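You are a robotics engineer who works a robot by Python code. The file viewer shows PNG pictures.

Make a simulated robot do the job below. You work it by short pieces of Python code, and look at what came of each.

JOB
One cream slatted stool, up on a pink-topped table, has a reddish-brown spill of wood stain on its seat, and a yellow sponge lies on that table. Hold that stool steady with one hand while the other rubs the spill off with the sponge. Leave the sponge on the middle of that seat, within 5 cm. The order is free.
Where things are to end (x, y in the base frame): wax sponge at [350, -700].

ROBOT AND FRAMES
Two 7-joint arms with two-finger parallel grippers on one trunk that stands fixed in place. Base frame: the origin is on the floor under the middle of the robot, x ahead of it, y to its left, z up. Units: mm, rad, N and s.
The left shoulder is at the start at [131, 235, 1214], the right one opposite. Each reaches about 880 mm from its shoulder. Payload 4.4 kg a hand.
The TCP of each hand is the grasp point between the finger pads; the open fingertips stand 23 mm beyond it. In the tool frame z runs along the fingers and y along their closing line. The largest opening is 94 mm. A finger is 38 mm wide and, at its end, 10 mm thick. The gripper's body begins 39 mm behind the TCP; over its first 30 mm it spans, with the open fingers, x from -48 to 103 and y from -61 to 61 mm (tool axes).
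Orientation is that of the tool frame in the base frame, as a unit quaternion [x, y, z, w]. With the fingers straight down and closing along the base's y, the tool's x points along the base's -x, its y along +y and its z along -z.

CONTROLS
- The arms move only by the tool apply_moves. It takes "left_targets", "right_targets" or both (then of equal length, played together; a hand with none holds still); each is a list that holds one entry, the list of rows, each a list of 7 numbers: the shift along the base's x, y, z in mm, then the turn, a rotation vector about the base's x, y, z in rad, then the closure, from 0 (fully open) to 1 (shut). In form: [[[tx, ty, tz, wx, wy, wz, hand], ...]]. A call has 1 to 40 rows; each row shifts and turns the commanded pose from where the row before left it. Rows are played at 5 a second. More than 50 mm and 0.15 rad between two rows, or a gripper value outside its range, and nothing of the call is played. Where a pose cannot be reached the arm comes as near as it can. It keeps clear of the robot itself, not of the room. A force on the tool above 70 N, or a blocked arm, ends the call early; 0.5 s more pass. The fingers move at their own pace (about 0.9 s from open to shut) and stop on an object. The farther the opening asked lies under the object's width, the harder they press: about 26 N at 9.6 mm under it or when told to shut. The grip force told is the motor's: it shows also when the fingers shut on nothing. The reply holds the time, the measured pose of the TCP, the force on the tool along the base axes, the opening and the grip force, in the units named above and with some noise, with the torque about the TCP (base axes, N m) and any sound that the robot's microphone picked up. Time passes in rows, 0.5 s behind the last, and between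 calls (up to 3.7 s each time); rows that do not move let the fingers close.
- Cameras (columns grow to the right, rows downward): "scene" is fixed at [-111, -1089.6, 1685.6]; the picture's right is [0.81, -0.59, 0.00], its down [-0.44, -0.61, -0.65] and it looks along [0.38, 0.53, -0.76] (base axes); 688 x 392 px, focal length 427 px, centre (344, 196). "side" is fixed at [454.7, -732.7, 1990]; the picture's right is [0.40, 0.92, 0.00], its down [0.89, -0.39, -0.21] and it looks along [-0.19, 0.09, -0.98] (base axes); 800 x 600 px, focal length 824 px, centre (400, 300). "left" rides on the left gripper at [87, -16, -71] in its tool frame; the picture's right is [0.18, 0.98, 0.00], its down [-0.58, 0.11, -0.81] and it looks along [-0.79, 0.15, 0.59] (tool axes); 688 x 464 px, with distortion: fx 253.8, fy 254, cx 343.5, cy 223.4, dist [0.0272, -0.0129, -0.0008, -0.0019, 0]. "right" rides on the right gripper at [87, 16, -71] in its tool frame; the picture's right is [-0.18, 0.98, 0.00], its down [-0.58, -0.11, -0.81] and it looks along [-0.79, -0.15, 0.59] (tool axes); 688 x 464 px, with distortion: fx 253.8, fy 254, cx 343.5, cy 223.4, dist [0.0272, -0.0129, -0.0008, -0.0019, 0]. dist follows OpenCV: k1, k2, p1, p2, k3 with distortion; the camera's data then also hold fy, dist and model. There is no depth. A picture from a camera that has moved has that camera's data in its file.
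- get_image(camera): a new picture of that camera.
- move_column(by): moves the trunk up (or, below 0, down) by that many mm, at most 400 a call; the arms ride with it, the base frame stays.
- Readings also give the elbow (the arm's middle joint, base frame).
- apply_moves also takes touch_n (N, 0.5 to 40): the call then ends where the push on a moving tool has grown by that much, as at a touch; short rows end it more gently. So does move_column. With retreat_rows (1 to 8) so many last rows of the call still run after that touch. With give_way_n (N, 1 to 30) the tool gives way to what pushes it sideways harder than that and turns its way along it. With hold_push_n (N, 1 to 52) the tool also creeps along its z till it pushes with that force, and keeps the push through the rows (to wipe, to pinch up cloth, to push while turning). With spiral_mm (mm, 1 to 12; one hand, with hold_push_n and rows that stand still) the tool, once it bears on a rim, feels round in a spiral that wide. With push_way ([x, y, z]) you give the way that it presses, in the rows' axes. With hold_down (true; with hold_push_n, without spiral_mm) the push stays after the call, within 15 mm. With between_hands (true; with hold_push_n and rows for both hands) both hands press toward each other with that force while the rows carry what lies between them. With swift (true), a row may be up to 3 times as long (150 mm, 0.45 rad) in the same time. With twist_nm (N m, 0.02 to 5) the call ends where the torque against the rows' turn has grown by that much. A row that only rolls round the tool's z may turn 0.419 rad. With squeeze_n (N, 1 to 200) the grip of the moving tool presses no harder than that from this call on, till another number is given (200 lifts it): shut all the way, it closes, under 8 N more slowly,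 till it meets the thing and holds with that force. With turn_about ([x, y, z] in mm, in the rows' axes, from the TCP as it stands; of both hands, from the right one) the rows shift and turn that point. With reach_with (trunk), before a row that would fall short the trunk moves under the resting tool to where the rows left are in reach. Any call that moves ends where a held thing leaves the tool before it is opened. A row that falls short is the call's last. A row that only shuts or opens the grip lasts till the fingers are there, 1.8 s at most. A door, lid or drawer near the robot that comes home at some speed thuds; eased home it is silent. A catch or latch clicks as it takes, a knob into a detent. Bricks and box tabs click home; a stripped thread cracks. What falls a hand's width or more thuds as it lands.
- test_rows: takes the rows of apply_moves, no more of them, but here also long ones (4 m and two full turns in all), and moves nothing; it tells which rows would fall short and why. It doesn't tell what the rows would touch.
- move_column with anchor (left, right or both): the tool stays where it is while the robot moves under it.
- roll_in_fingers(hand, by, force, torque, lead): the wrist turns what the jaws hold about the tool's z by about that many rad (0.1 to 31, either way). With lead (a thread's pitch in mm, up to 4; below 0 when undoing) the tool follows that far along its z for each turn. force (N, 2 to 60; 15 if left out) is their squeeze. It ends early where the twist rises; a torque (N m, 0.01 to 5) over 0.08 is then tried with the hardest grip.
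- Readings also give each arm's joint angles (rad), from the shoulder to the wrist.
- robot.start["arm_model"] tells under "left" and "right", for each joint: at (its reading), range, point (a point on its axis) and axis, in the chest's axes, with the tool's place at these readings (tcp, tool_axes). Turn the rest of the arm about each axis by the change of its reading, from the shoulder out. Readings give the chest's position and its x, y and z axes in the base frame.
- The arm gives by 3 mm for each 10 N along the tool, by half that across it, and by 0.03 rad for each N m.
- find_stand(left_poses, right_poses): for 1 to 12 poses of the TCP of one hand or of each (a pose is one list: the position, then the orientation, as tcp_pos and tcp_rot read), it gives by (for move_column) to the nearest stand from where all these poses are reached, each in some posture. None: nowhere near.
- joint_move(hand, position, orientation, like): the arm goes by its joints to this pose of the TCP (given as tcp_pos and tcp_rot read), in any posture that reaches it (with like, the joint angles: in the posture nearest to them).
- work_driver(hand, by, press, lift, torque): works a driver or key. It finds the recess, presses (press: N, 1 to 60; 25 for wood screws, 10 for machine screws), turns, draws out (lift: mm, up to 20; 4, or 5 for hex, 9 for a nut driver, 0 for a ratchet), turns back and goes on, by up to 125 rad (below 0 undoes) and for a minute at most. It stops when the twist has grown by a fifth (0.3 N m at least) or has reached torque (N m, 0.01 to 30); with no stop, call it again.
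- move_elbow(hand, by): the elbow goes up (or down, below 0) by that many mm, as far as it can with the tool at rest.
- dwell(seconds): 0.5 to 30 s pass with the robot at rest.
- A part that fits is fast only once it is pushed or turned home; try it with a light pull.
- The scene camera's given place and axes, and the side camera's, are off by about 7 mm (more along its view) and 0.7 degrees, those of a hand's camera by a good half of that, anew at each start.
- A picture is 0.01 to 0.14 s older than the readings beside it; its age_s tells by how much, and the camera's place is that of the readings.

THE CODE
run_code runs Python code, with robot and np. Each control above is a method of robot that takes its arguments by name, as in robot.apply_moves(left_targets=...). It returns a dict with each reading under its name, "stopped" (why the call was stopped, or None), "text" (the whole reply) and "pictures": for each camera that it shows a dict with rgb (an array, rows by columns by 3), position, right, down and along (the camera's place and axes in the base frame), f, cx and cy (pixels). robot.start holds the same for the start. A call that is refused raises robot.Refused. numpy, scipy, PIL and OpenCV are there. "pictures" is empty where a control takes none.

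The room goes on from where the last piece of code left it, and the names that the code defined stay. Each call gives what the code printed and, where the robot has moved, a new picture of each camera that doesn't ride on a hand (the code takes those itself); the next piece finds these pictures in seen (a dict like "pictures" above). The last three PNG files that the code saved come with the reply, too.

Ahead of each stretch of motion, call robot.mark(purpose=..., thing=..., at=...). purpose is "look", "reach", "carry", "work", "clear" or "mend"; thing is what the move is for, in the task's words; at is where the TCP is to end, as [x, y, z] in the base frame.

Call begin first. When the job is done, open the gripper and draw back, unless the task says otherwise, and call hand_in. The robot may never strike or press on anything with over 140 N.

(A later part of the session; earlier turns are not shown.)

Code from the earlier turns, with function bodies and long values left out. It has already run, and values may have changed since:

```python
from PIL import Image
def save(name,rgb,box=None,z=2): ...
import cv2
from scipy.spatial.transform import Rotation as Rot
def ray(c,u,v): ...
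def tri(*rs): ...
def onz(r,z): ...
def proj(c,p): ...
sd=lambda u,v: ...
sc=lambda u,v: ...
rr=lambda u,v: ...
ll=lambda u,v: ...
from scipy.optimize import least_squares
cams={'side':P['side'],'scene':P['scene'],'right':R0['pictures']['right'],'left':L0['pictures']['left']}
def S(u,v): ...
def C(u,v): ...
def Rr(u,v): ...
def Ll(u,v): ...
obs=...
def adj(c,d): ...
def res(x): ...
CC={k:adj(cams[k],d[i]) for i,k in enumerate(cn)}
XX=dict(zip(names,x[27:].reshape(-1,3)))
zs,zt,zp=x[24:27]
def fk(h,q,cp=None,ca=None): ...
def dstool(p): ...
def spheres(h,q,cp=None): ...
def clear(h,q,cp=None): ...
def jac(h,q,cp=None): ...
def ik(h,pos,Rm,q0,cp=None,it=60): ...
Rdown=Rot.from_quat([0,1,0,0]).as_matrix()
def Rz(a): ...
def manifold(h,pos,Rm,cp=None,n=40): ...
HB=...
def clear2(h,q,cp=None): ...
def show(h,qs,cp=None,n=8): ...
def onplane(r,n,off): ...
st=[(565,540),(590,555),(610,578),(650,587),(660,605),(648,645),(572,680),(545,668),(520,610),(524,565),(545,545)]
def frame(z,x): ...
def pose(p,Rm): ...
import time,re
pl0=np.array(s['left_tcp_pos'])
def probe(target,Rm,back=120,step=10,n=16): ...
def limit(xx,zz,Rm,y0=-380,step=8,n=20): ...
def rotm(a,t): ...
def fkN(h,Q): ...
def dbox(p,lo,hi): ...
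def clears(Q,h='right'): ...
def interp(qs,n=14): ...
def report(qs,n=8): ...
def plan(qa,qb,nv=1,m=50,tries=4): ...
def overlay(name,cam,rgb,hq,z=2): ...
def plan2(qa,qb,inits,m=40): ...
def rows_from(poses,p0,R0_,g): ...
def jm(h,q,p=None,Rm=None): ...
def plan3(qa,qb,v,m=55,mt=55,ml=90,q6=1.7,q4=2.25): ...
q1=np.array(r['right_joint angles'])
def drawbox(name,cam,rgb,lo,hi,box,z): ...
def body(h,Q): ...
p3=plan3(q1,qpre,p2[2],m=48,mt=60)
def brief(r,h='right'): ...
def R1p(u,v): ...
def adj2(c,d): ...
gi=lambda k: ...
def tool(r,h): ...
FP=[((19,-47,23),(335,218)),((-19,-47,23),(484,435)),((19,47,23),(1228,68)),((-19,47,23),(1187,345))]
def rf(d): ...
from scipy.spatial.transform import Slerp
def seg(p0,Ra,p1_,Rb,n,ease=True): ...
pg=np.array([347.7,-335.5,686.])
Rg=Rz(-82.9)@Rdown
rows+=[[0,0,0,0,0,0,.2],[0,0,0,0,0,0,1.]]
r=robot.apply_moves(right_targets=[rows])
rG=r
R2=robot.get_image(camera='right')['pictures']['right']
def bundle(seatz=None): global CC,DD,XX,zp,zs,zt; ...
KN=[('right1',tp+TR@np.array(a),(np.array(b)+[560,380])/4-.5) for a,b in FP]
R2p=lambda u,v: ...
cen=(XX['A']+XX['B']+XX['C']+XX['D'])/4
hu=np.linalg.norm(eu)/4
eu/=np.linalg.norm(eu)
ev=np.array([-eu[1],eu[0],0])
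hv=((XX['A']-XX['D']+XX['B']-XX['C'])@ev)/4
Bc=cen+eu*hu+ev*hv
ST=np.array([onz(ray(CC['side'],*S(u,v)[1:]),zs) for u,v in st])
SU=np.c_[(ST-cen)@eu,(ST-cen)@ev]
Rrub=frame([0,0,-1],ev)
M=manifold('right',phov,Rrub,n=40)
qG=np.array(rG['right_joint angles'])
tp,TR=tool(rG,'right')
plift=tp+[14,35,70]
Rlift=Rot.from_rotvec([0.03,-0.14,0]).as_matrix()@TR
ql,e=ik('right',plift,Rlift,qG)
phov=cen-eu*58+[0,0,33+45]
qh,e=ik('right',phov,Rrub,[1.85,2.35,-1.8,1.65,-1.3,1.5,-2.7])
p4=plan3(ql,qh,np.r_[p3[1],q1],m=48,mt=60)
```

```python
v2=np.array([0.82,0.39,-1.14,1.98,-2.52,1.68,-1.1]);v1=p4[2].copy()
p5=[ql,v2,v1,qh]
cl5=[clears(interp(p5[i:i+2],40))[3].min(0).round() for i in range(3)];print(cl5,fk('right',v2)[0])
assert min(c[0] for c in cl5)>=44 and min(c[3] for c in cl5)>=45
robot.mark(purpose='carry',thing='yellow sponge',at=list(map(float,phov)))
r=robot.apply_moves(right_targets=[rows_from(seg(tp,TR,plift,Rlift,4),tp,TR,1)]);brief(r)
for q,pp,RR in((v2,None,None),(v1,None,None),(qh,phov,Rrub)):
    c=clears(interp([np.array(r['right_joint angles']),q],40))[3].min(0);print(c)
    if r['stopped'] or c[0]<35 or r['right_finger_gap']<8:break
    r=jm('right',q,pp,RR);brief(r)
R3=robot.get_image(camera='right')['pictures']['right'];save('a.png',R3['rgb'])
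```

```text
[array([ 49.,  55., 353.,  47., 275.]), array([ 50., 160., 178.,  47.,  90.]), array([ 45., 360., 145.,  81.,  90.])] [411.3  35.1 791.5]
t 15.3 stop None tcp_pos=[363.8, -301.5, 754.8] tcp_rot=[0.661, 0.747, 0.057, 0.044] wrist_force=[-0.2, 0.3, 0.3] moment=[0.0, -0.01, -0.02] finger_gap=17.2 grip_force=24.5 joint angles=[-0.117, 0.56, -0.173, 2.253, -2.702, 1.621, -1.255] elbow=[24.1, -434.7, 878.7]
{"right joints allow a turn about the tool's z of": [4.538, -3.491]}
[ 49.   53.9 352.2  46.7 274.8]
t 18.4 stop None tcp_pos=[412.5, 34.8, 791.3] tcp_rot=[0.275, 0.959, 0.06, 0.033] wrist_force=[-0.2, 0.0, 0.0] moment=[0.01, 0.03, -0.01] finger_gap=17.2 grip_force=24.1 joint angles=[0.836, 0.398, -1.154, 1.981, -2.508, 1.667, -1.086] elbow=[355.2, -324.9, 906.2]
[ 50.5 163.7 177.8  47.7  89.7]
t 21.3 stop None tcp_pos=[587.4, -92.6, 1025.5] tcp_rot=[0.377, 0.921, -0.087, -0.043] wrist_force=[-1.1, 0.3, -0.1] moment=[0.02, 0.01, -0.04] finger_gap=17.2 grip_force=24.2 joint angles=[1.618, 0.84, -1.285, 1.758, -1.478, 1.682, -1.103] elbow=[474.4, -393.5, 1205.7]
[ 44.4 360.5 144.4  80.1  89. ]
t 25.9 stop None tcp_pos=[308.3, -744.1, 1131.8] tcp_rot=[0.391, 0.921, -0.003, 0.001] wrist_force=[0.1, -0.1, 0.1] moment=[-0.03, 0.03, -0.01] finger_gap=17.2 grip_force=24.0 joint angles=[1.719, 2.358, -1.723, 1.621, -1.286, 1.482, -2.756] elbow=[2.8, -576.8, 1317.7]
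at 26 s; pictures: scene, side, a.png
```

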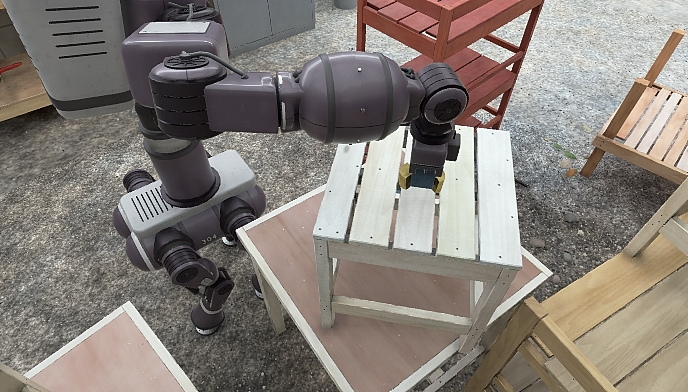

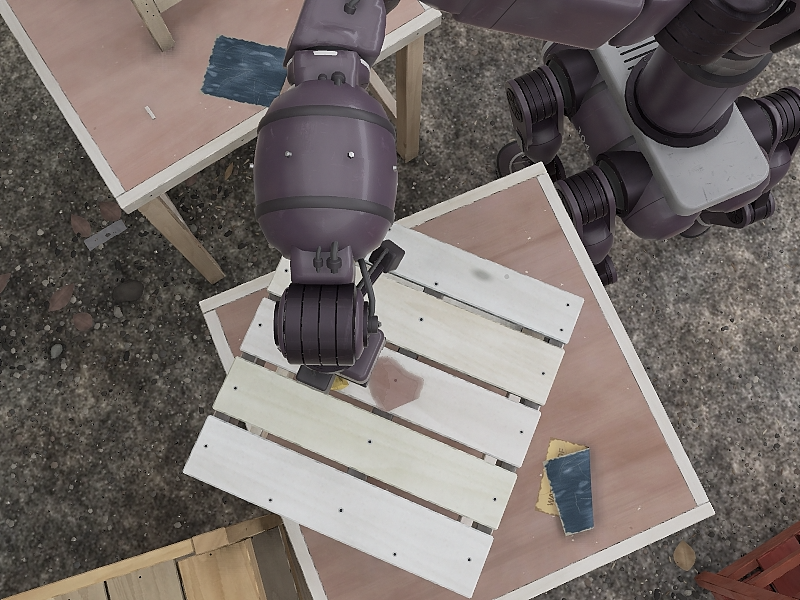

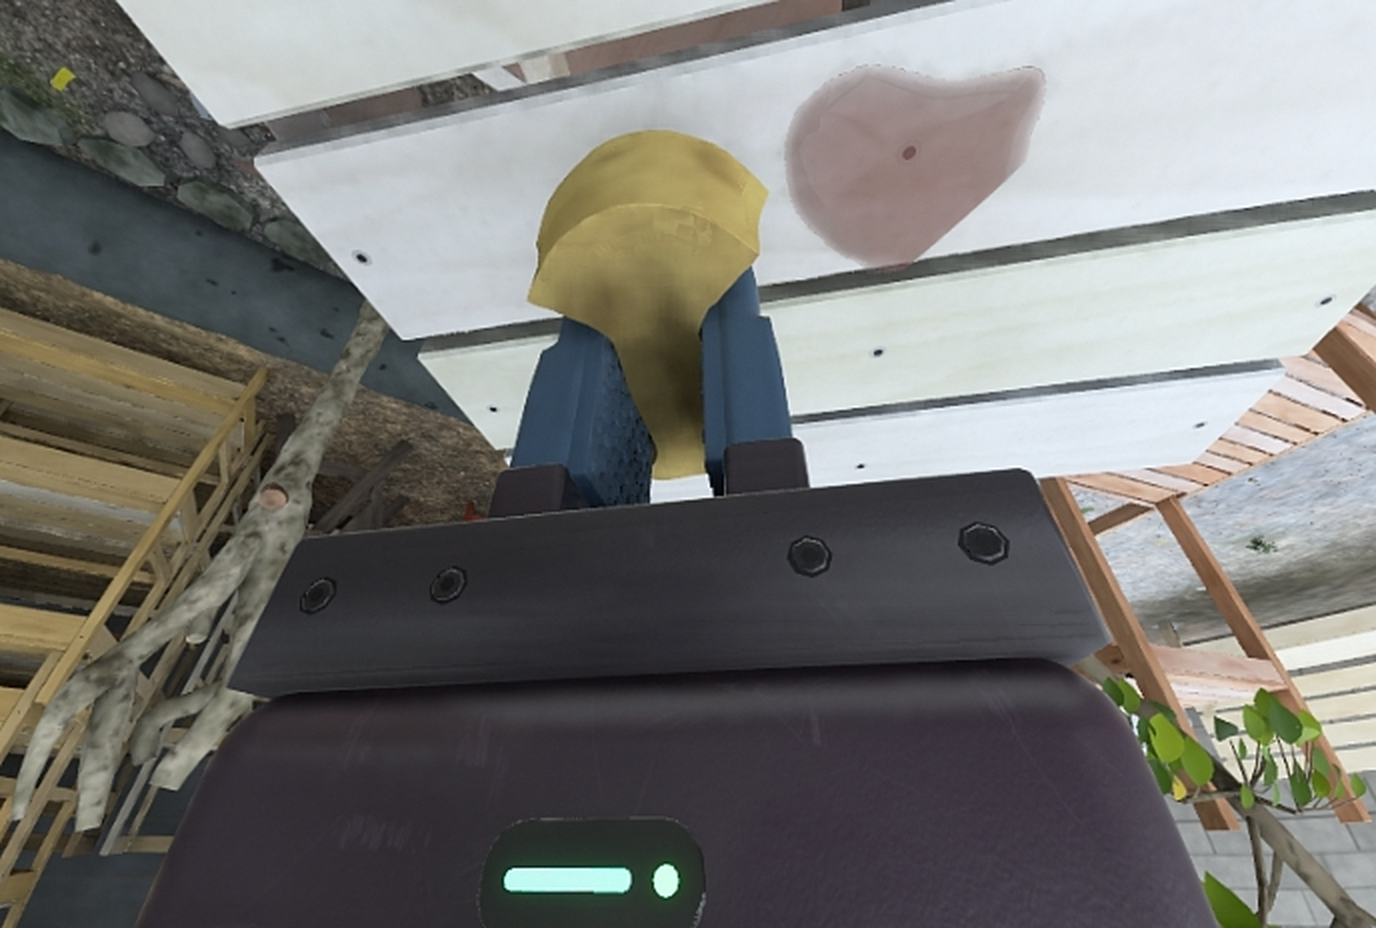

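```python
rH=r
cams['right3']=R3;R3p=lambda u,v:('right3',u/2-.5,v/2-.5)
for n,uv in dict(n3=(909,152),n4=(878,352),n5=(861,466),a4=(362,258),a5=(493,409),b5=(1327,300),b6=(1200,425)).items():obs[n][0].append(R3p(*uv))
bundle()
def upd():
    global cen,eu,ev,hu,hv,Bc,ST,SU
    cen=(XX['A']+XX['B']+XX['C']+XX['D'])/4;cen[2]=zs
    eu=(XX['B']-XX['A']+XX['C']-XX['D']);eu[2]=0;hu=np.linalg.norm(eu)/4;eu/=np.linalg.norm(eu)
    ev=np.array([-eu[1],eu[0],0]);hv=((XX['A']-XX['D']+XX['B']-XX['C'])@ev)/4;Bc=cen+eu*hu+ev*hv
    ST=np.array([onz(ray(CC['side'],*S(u,v)[1:]),zs) for u,v in st]);SU=np.c_[(ST-cen)@eu,(ST-cen)@ev];print(cen,Bc,SU.min(0),SU.max(0))
upd()
def RL(yaw,th): return Rz(-yaw)@Rot.from_rotvec([-np.radians(90-th),0,0]).as_matrix()@Rdown
TIP=np.array([0,-47,23.])
def limit2(yaw,th,dx=0):
    Rm=RL(yaw,th);hz=Rm[:,2]*[1,1,0];hz/=np.linalg.norm(hz)
    p=Bc+[dx,0,-3]-hz*10-Rm@TIP
    rows=rows_from([(p+[0,15,40],Rm),(p,Rm)]+[(p+hz*5*k,Rm) for k in range(1,11)],pl0,Rdown,0)
    t=robot.test_rows(left_targets=[rows]).get('left hand would fall short')
    if not t:return 'all'
    m=re.search(r'\(row (\d+): (.*?); short by ([\d.]+) mm and ([\d.]+)',t);k=int(m[1])
    ov=-10+5*(k-2)-float(m[3])
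    return ov,round(ov-94*np.sin(np.radians(th))),m[2][-14:],m[4]
for th in(15,20,25):
    print(th,[limit2(y,th) for y in(4,10,16,22)])
```

```text
[[ 4.4  0.9 -1.7]
 [ 3.9  3.5 15.2]
 [ 2.8  4.8  6.3]
 [ 1.8  0.3  3.6]] [[-0.  -0.4 -0.3]
 [-0.4 -0.4 -0.2]
 [ 0.5 -0.2  0.2]
 [-0.1  0.2  0.1]] [1054.   655.4  683.3] 2.0965686979744214
[ 351.6 -704.3 1054. ] [ 351.9 -455.8 1054. ] [-26.9 -29.7] [39.4 27.9]
15 [(22.0, -2, "e robot's body", '0.0'), (25.0, 1, "e robot's body", '0.0'), (20.0, -4, "e robot's body", '0.0'), (14.0, -10, "e robot's body", '0.0')]
20 [(24.0, -8, "e robot's body", '0.0'), (23.0, -9, "e robot's body", '0.0'), (22.0, -10, "e robot's body", '0.0'), (16.0, -16, "e robot's body", '0.0')]
25 [(21.0, -19, "e robot's body", '0.0'), (23.0, -17, "e robot's body", '0.0'), (21.0, -19, "e robot's body", '0.0'), (16.0, -24, "e robot's body", '0.0')]
at 26 s; pictures: scene, side
```

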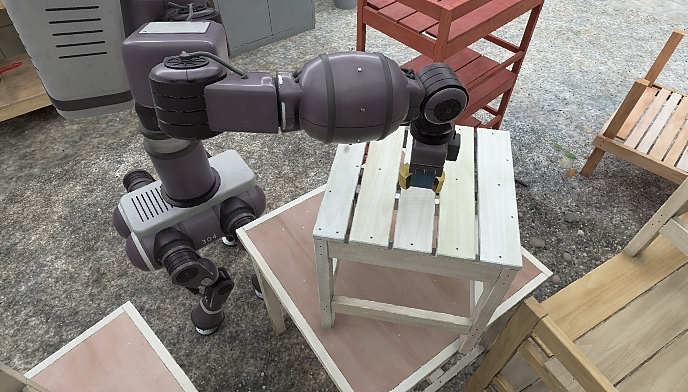

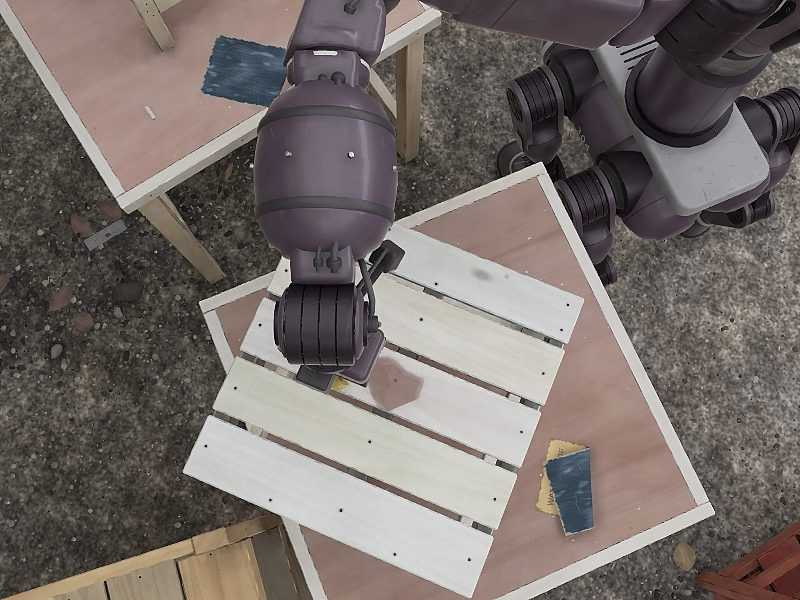

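```python
RLh=RL(10,22);hz=RLh[:,2]*[1,1,0];hz/=np.linalg.norm(hz)
pLc=Bc+hz*19-RLh@TIP;pLh=pLc+[0,0,28]-hz*12;print(pLc,pLh)
lp,LR=tool(rH,'left')
ps=seg(lp,LR,pLh,RLh,16)
FG=np.array([[x,y,z] for x in(-19,0,19) for y in(-57,-47,47,57) for z in(-30,0,23)]+HB[:36].tolist())
cm=[dstool(p+FG@Rm.T).min().round() for p,Rm in ps];print(np.array(cm))
rows=rows_from(ps,lp,LR,0)
t=robot.test_rows(left_targets=[rows+rows_from([(pLc+[0,0,10],RLh),(pLc-[0,0,8],RLh)],pLh,RLh,0)])['text'];print(t)
assert t.startswith('every') and min(cm)>20
robot.mark(purpose='reach',thing='cream slatted stool',at=pLc.tolist())
r=robot.apply_moves(left_targets=[rows]);brief(r,'left');rL=r
L1=robot.get_image(camera='left')['pictures']['left'];save('a.png',L1['rgb'])
```

```text
[ 355.3 -436.1 1019. ] [ 357.4 -424.3 1047. ]
[436. 413. 387. 358. 327. 294. 260. 227. 193. 161. 130. 101.  75.  53.
  37.  28.]
every row is in reach
t 29.6 stop None tcp_pos=[357.2, -422.7, 1045.8] tcp_rot=[0.073, 0.826, -0.557, -0.048] wrist_force=[-0.7, 0.1, 0.5] moment=[-0.02, 0.0, -0.01] finger_gap=94.1 grip_force=0.0 joint angles=[1.552, -0.117, -1.25, 1.456, -2.091, 0.483, -1.389] elbow=[442.7, 65.9, 1086.1]
{"left joints allow a turn about the tool's z of": [0.698, 0.0]}
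at 30 s; pictures: scene, side, a.png
```

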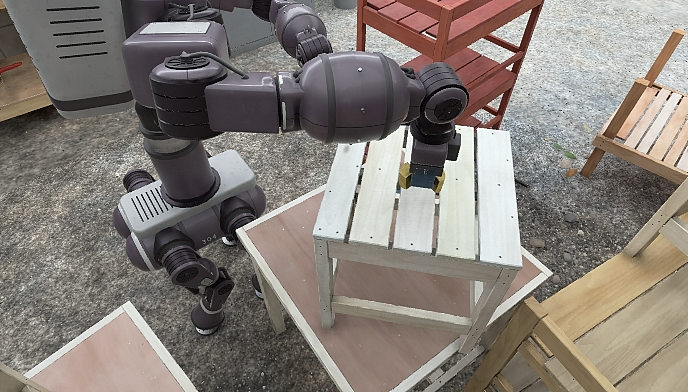

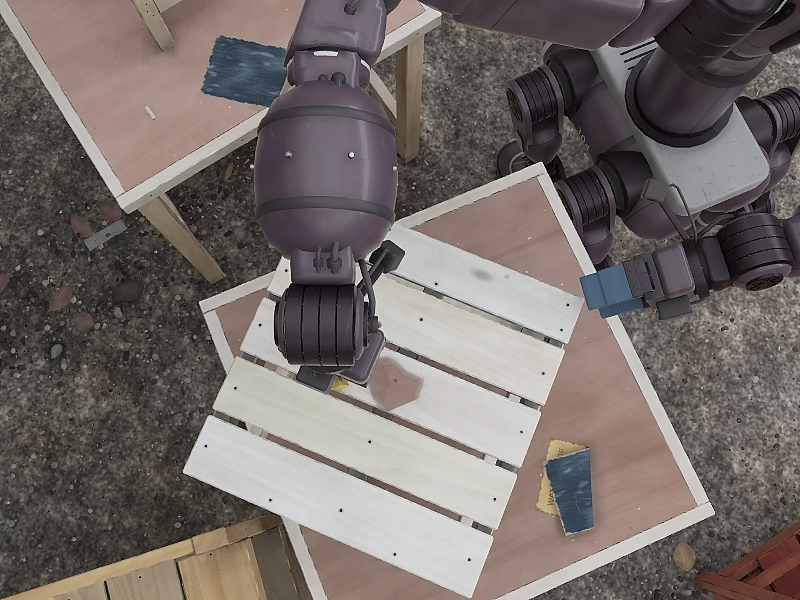

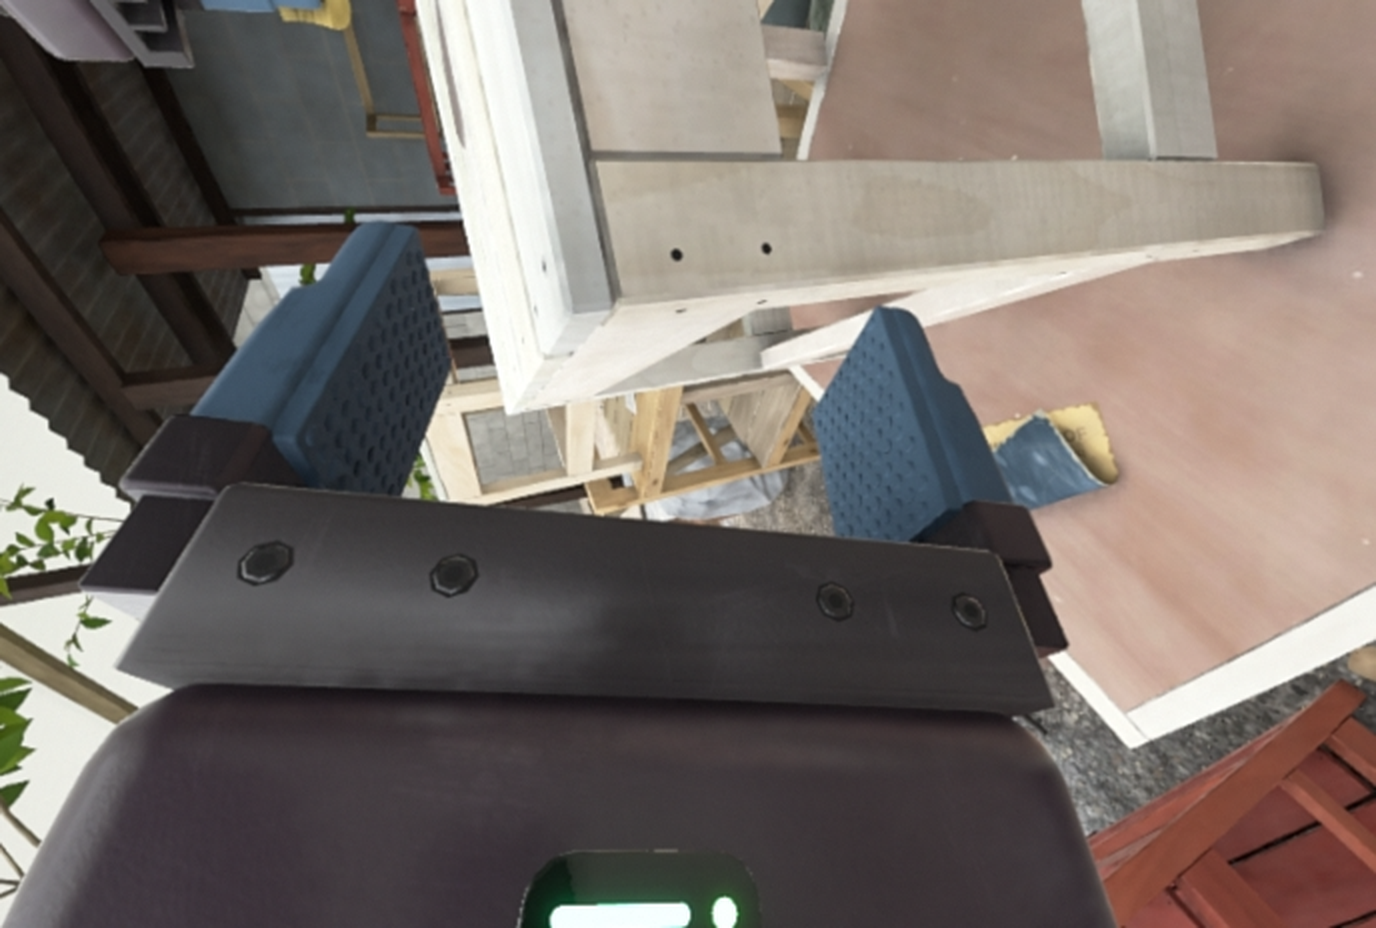

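```python
lp,LR=tool(rL,'left')
cams['left1']=L1;L1p=lambda u,v:('left1',u/2-.5,v/2-.5)
KN+=[('left1',lp+LR@np.array(a),np.array(b)/2-.5) for a,b in[((19,-47,23),(412,228)),((-19,-47,23),(450,365)),((19,47,23),(878,308)),((-19,47,23),(814,412))]]
obs['B'][0].append(L1p(573,315));obs['Bf'][0].append(L1p(1323,231));obs['b1'][0].append(L1p(544,267));obs['t2'][0].append(L1p(1131,748))
bundle();upd();print(XX['B'],XX['Bf'],'tip',lp+LR@TIP)
im=cv2.resize(np.ascontiguousarray(seen['side']['rgb']).astype(np.uint8),None,fx=8,fy=8,interpolation=cv2.INTER_CUBIC)
for y in(-47,-57):
    U=np.array([(proj(CC['side'],lp+LR@np.array([x,y,z]))+.5)*8 for x,z in((19,0),(19,23),(-19,23),(-19,0))]).astype(np.int32);cv2.polylines(im,[U],False,(0,255,0),1)
U=np.array([(proj(CC['side'],pLc+RLh@np.array([x,-47,23]))+.5)*8 for x in(19,-19)]).astype(np.int32);cv2.polylines(im,[U],False,(255,0,0),2)
Image.fromarray(im).crop((530*8,240*8,660*8,350*8)).save('a.png')
rows=rows_from([(pLc+[0,0,8],RLh),(pLc-[0,0,3],RLh)]+[(pLc-[0,0,3]+hz*3*k,RLh) for k in range(1,8)],pLh,RLh,0)
print(robot.test_rows(left_targets=[rows])['text'])
```

```text
[[ 4.9  0.5 -3.2]
 [ 3.8  4.  14.2]
 [ 2.8  4.8  6.3]
 [ 8.1  1.2  8.5]] [[-0.1 -0.4 -0.3]
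 [-0.4 -0.4 -0.2]
 [ 0.5 -0.2  0.2]
 [ 0.1  0.2 -0. ]] [1053.7  654.9  683.4] 2.7682205846715053
[ 352.  -704.2 1053.7] [ 352.1 -455.1 1053.7] [-27.  -29.8] [39.4 27.9]
[ 352.  -455.5 1052.5] [ 351.8 -459.2  654.9] tip [ 350.4 -461.  1080.7]
left hand would fall short: row 5, 7, 9 (row 5: the arm would meet the robot's body; short by 3.0 mm and 0.0 rad; no clear posture reaches the last pose from here; with reach_with the robot looks for a place from which the rows are in reach)
at 30 s; pictures: scene, side, a.png
```

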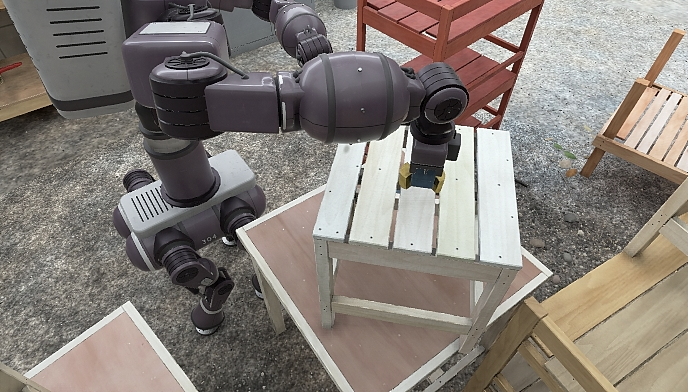

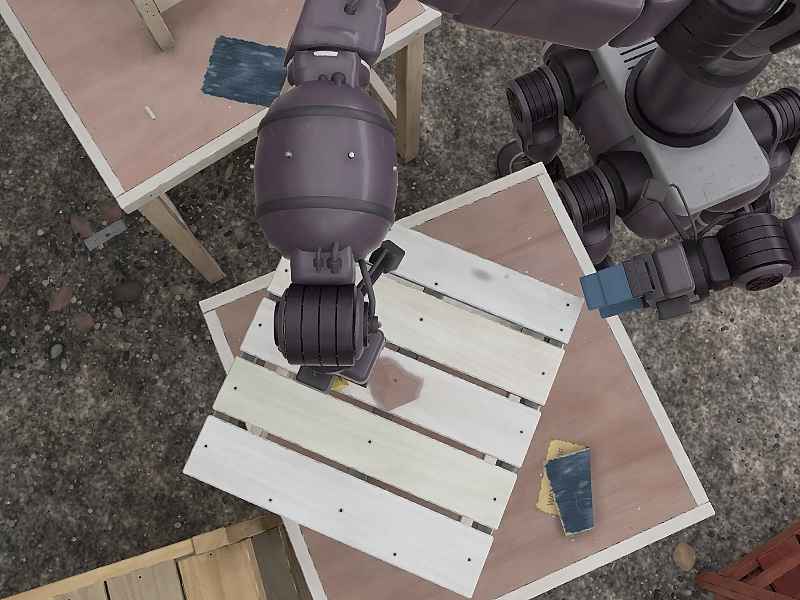

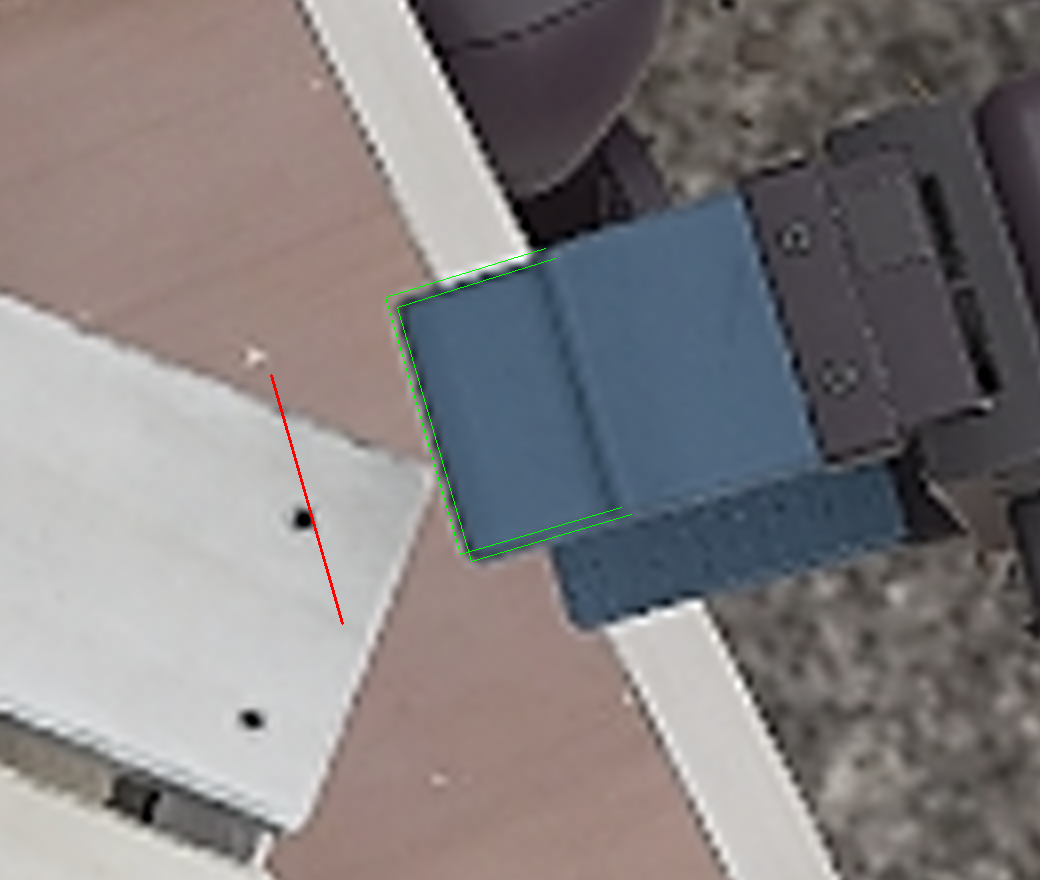

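```python
pLc2=pLc+[3,-1.5,0]
rows=rows_from([(pLh+(pLc2-pLh)*[.55,.55,.25],RLh),(pLc2+[0,0,12],RLh),(pLc2+[0,0,6],RLh)]+[(pLc2+[0,0,6-2.5*k],RLh) for k in range(1,6)],pLh,RLh,0)
robot.mark(purpose='reach',thing='cream slatted stool',at=pLc2.tolist())
r=robot.apply_moves(left_targets=[rows],touch_n=3);brief(r,'left')
lp,LR=tool(r,'left');print(lp+LR@TIP)
if r['stopped']:
    robot.mark(purpose='work',thing='hold the cream slatted stool steady',at=lp.tolist())
    r=robot.apply_moves(left_targets=[[[0,0,0,0,0,0,0]]*5],hold_push_n=18,push_way=[0,0,-1],hold_down=True);brief(r,'left')
    lp,LR=tool(r,'left');print(lp+LR@TIP)
L2=robot.get_image(camera='left')['pictures']['left'];save('a.png',L2['rgb'])
```

```text
t 31.9 stop stopped in row 7 (left hand): the force on the tool changed by as much as was asked; the commanded pose now lies on the row's line, as far along as the tool got tcp_pos=[359.4, -438.0, 1019.8] tcp_rot=[0.073, 0.826, -0.557, -0.048] wrist_force=[0.1, -0.3, 0.0] moment=[0.02, 0.02, -0.01] finger_gap=94.1 grip_force=0.0 joint angles=[1.593, -0.145, -1.335, 1.367, -2.053, 0.372, -1.381] elbow=[439.4, 50.3, 1094.7]
{"left joints allow a turn about the tool's z of": [0.349, 0.0], 'stopped in row 7 (left hand)': "the force on the tool changed by as much as was asked; the commanded pose now lies on the row's line, as far along as the tool got"}
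[ 352.6 -476.3 1054.7]
t 33.1 stop None tcp_pos=[358.4, -439.0, 1019.3] tcp_rot=[0.072, 0.819, -0.567, -0.05] wrist_force=[2.4, -6.2, 18.3] moment=[-0.45, 0.11, 0.04] finger_gap=94.2 grip_force=0.1 joint angles=[1.578, -0.148, -1.337, 1.361, -2.063, 0.349, -1.386] elbow=[436.2, 52.1, 1092.7]
{"left joints allow a turn about the tool's z of": [0.349, 0.0]}
[ 351.8 -476.5 1055.2]
at 33 s; pictures: scene, side, a.png
```

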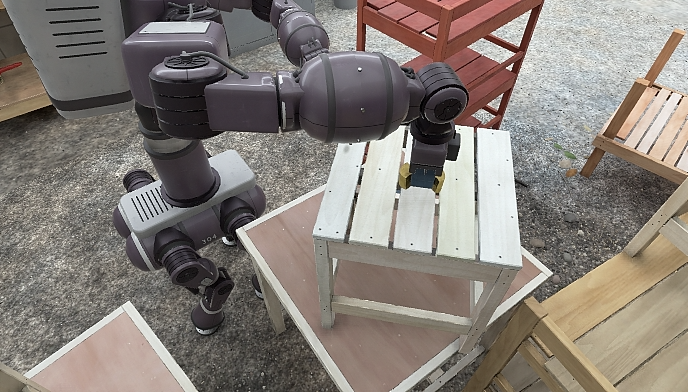

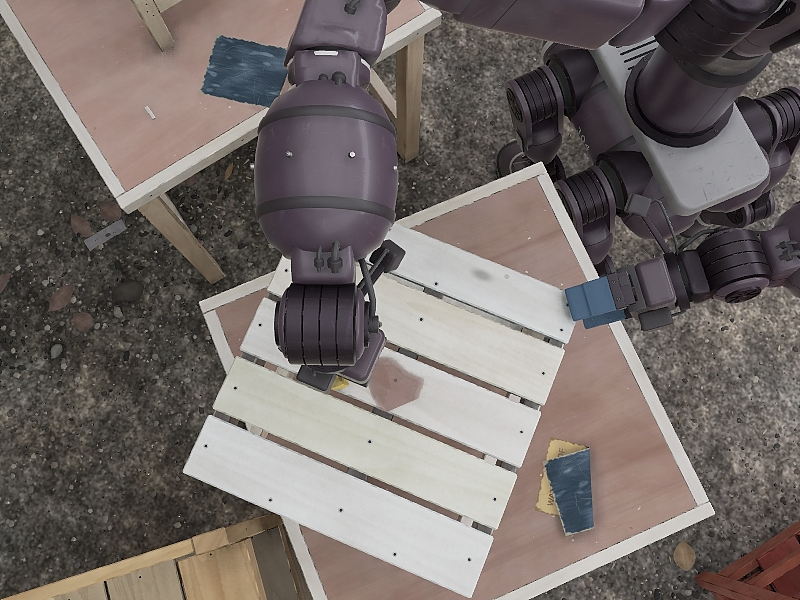

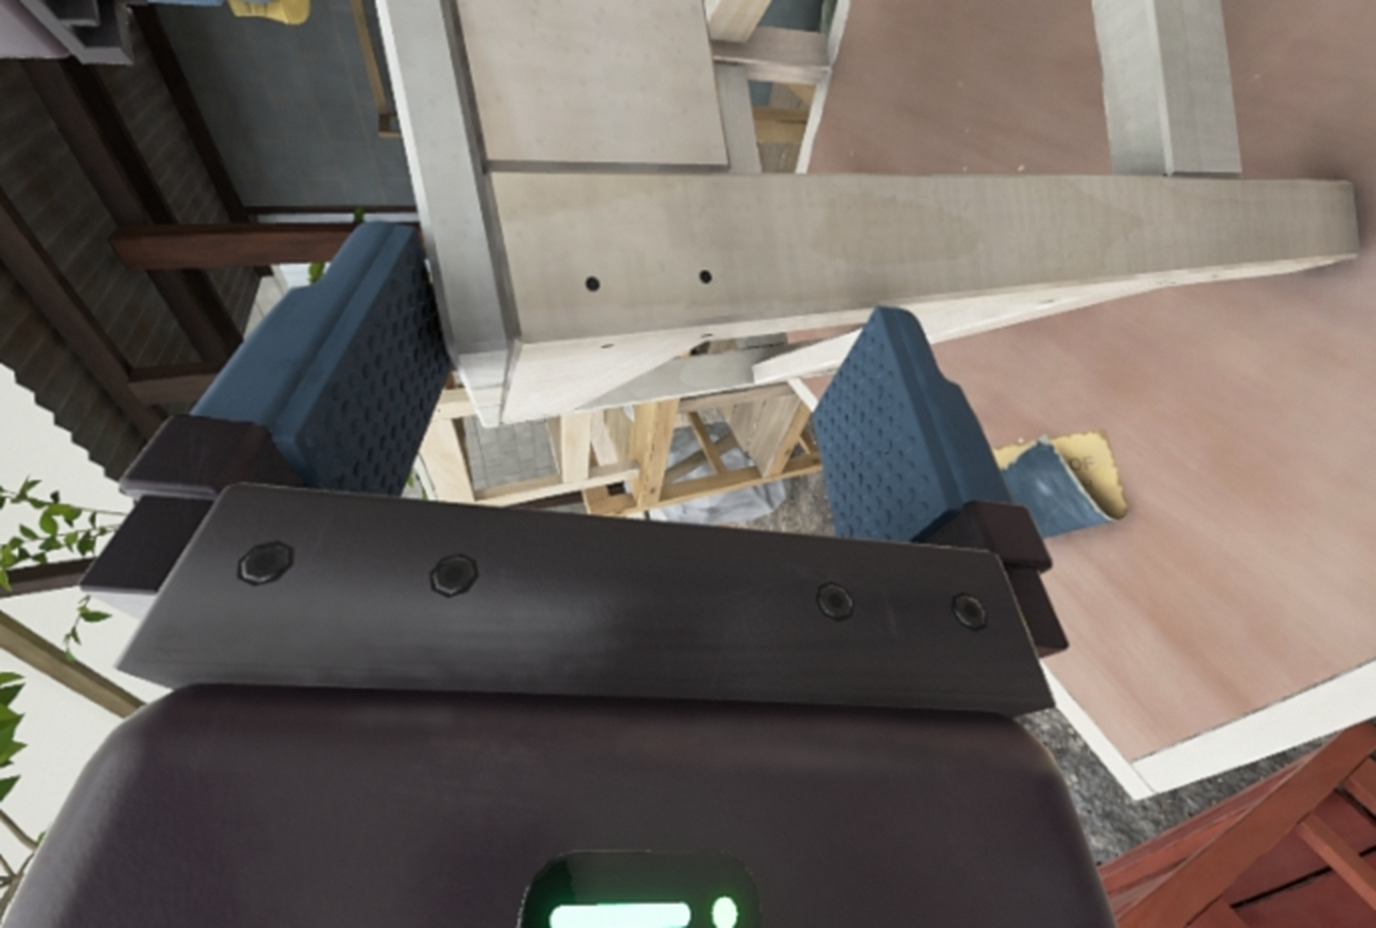

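```python
robot.mark(purpose='carry',thing='yellow sponge',at=[float(phov[0]),float(phov[1]),1085.])
rows=[[0,0,-10,0,0,0,1]]*3+[[0,0,-4,0,0,0,1]]*6
r=robot.apply_moves(right_targets=[rows],touch_n=3.5);brief(r);print(r['left_wrist_force'])
R4=robot.get_image(camera='right')['pictures']['right'];save('a.png',R4['rgb'])
L3=robot.get_image(camera='left')['pictures']['left'];save('b.png',L3['rgb'],(60,0,240,60),6)
```

```text
t 36.0 stop stopped in row 9 (right hand): the force on the tool changed by as much as was asked; the commanded pose now lies on the row's line, as far along as the tool got tcp_pos=[309.0, -741.3, 1086.7] tcp_rot=[0.391, 0.921, -0.003, 0.001] wrist_force=[-0.3, -0.1, 2.0] moment=[-0.01, 0.01, -0.01] finger_gap=17.2 grip_force=24.1 joint angles=[1.693, 2.342, -1.82, 1.648, -1.279, 1.351, -2.752] elbow=[9.3, -577.2, 1315.4]
{"right joints allow a turn about the tool's z of": [5.934, -0.175], 'stopped in row 9 (right hand)': "the force on the tool changed by as much as was asked; the commanded pose now lies on the row's line, as far along as the tool got"}
[1.9, -6.2, 17.3]
at 36 s; pictures: scene, side, a.png, b.png
```

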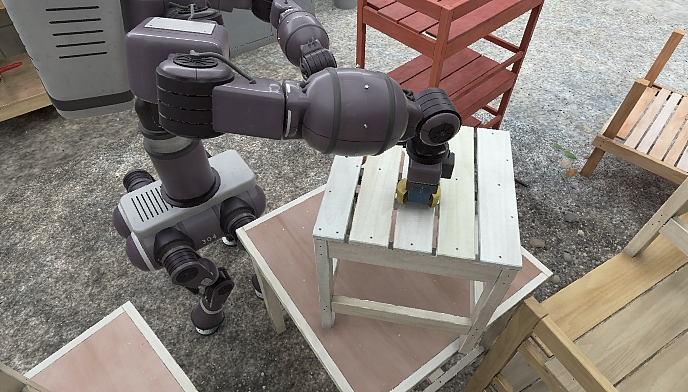

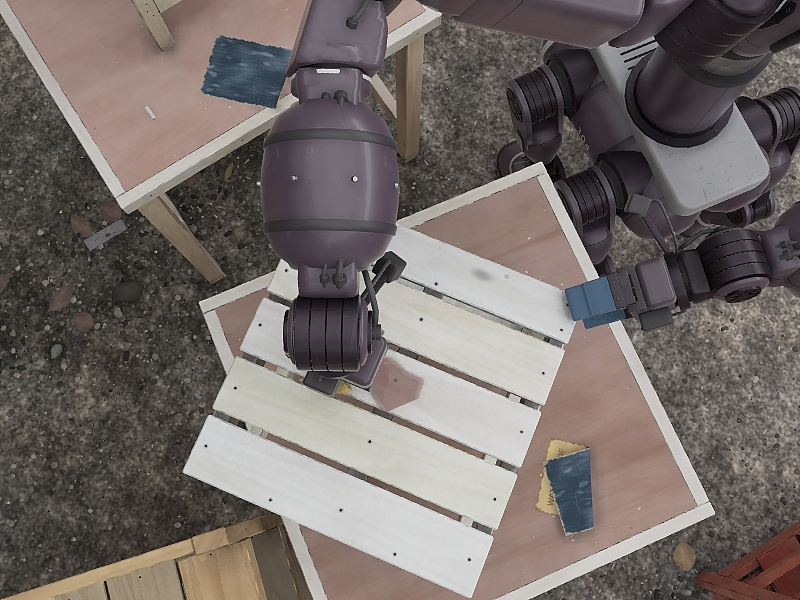

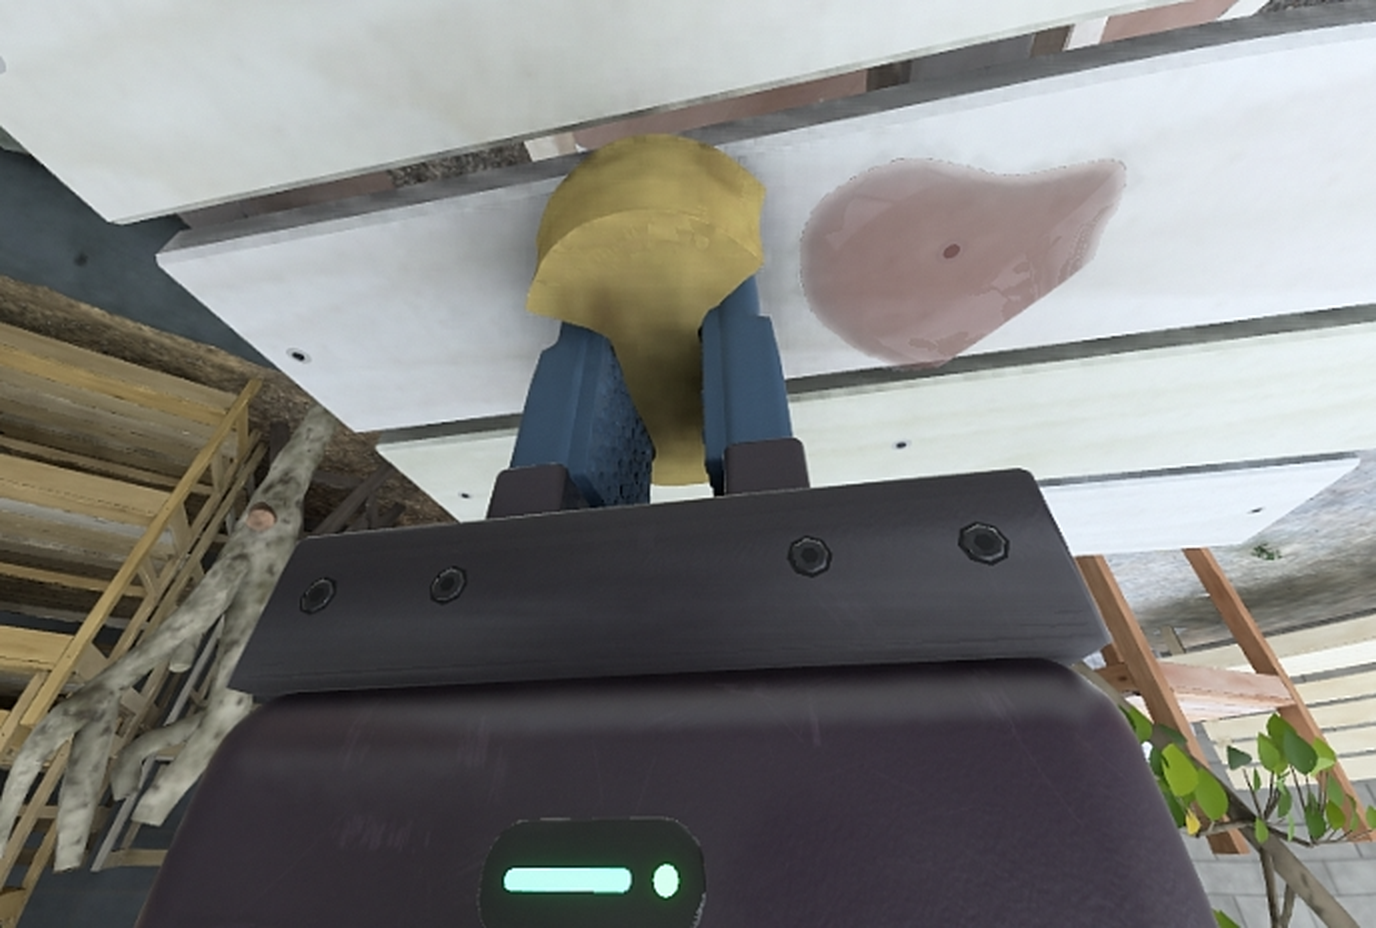

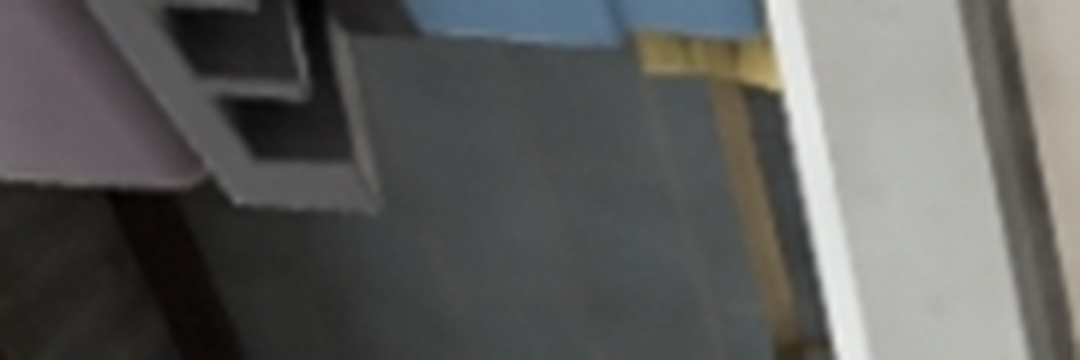

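```python
def uv(p):return np.array([(np.array(p)-cen)@eu,(np.array(p)-cen)@ev])
def strokes(start,targets,n=7):
    rows=[];cur=np.array(start,float)
    for u1,v1_ in targets:
        a=cur.copy()
        for k in range(1,n+1):
            t=k/n;su=.5*t+.5*(1-np.cos(np.pi*t))/2;sv=min(1,t*3)
            nx=np.array([a[0]+(u1-a[0])*su,a[1]+(v1_-a[1])*sv]);d=(nx-cur)[0]*eu+(nx-cur)[1]*ev;cur=nx
            rows.append([float(d[0]),float(d[1]),0,0,0,0,1])
    return rows
rows=[[0,0,0,0,0,0,1]]+strokes(uv(r['right_tcp_pos']),[(60,5),(-50,-6),(60,-6),(-55,5)])
t=robot.test_rows(right_targets=[rows])['text'];print(t)
assert t.startswith('every')
robot.mark(purpose='work',thing='rub the spill off the seat with the sponge',at=(cen-55*eu+5*ev+[0,0,30]).tolist())
r=robot.apply_moves(right_targets=[rows],hold_push_n=7);brief(r);print(r['left_wrist_force'],r['left_tcp_pos'],uv(r['right_tcp_pos']))
R5=robot.get_image(camera='right')['pictures']['right'];save('a.png',R5['rgb'])
```

```text
every row is in reach
t 42.2 stop None tcp_pos=[309.2, -737.8, 1081.9] tcp_rot=[0.39, 0.921, 0.0, 0.003] wrist_force=[3.2, 3.0, 6.0] moment=[0.06, -0.09, 0.02] finger_gap=17.4 grip_force=25.3 joint angles=[1.539, 2.328, -1.756, 1.662, -1.206, 1.269, -2.77] elbow=[20.1, -571.9, 1333.5]
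{"right joints allow a turn about the tool's z of": [6.283, -0.175]}
[0.4, 1.4, 18.2] [357.2, -434.7, 1018.5] [-54.1   5.5]
at 42 s; pictures: scene, side, a.png
```

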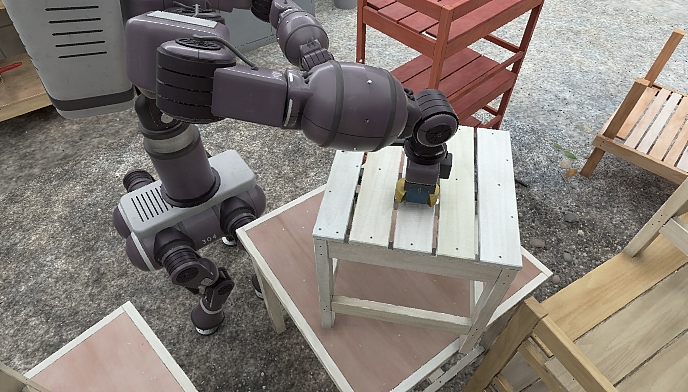

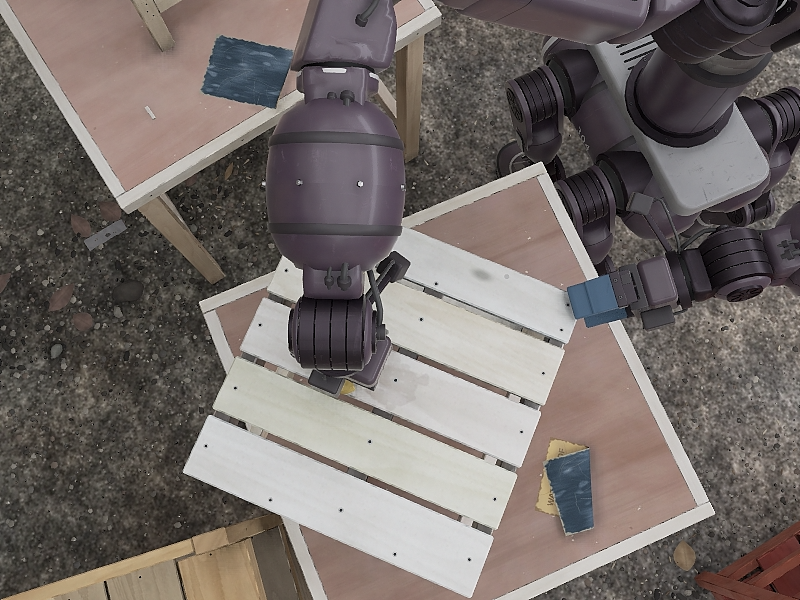

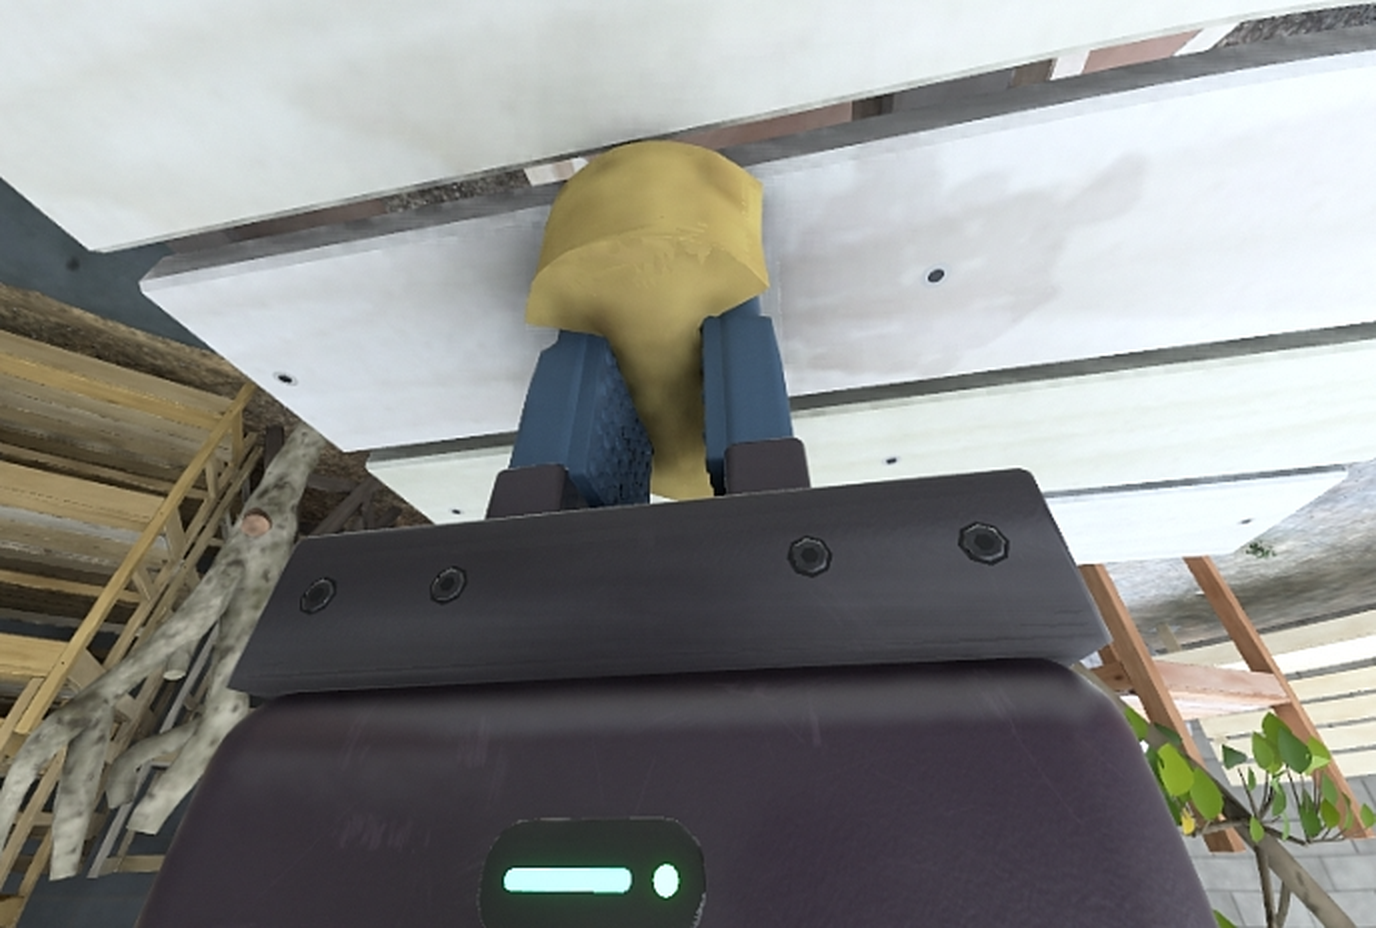

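```python
rows=strokes(uv(r['right_tcp_pos']),[(72,5),(-72,-5),(72,-5),(-80,4)])
t=robot.test_rows(right_targets=[rows])['text'];print(t)
assert t.startswith('every')
robot.mark(purpose='work',thing='rub the spill off the seat with the sponge',at=(cen-80*eu+4*ev+[0,0,28]).tolist())
r=robot.apply_moves(right_targets=[rows],hold_push_n=7);brief(r);print(r['left_wrist_force'],r['left_tcp_pos'],uv(r['right_tcp_pos']))
R6=robot.get_image(camera='right')['pictures']['right'];save('a.png',R6['rgb'])
def rect(c,rgb,ur=(-130,130),vr=(-70,70),k=4):
    U,V=np.meshgrid(np.arange(ur[0],ur[1],1/k),np.arange(vr[1],vr[0],-1/k))
    X=cen+U[...,None]*eu+V[...,None]*ev-c['position']
    x,y,z=X@c['right'],X@c['down'],X@c['along'];x=x/z;y=y/z
    if 'dist' in c:
        k1,k2,p1_,p2_,k3=c['dist'];r2=x*x+y*y;f=1+k1*r2+k2*r2*r2
        x,y=x*f+2*p1_*x*y+p2_*(r2+2*x*x),y*f+p1_*(r2+2*y*y)+2*p2_*x*y
    return cv2.remap(np.ascontiguousarray(rgb).astype(np.uint8),(c['cx']+c['f']*x).astype(np.float32),(c['cy']+c.get('fy',c['f'])*y).astype(np.float32),cv2.INTER_CUBIC)
def enh(a,lo=150,hi=245):return np.clip((a.astype(float)-lo)*255/(hi-lo),0,255).astype(np.uint8)
Image.fromarray(np.vstack([enh(rect(adj2(c,DD[2]),c['rgb'])) for c in(R5,R6)])).save('b.png')
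```

```text
every row is in reach
t 48.3 stop None tcp_pos=[290.7, -756.5, 1082.8] tcp_rot=[0.39, 0.921, 0.0, 0.003] wrist_force=[2.7, 2.8, 6.4] moment=[0.07, -0.11, 0.02] finger_gap=17.4 grip_force=24.7 joint angles=[1.379, 2.33, -1.707, 1.613, -1.11, 1.204, -2.873] elbow=[22.6, -566.8, 1352.4]
{"right joints allow a turn about the tool's z of": [6.283, -0.175]}
[0.0, -0.4, 17.7] [357.5, -434.9, 1018.5] [-80.4   4.9]
at 48 s; pictures: scene, side, a.png, b.png
```

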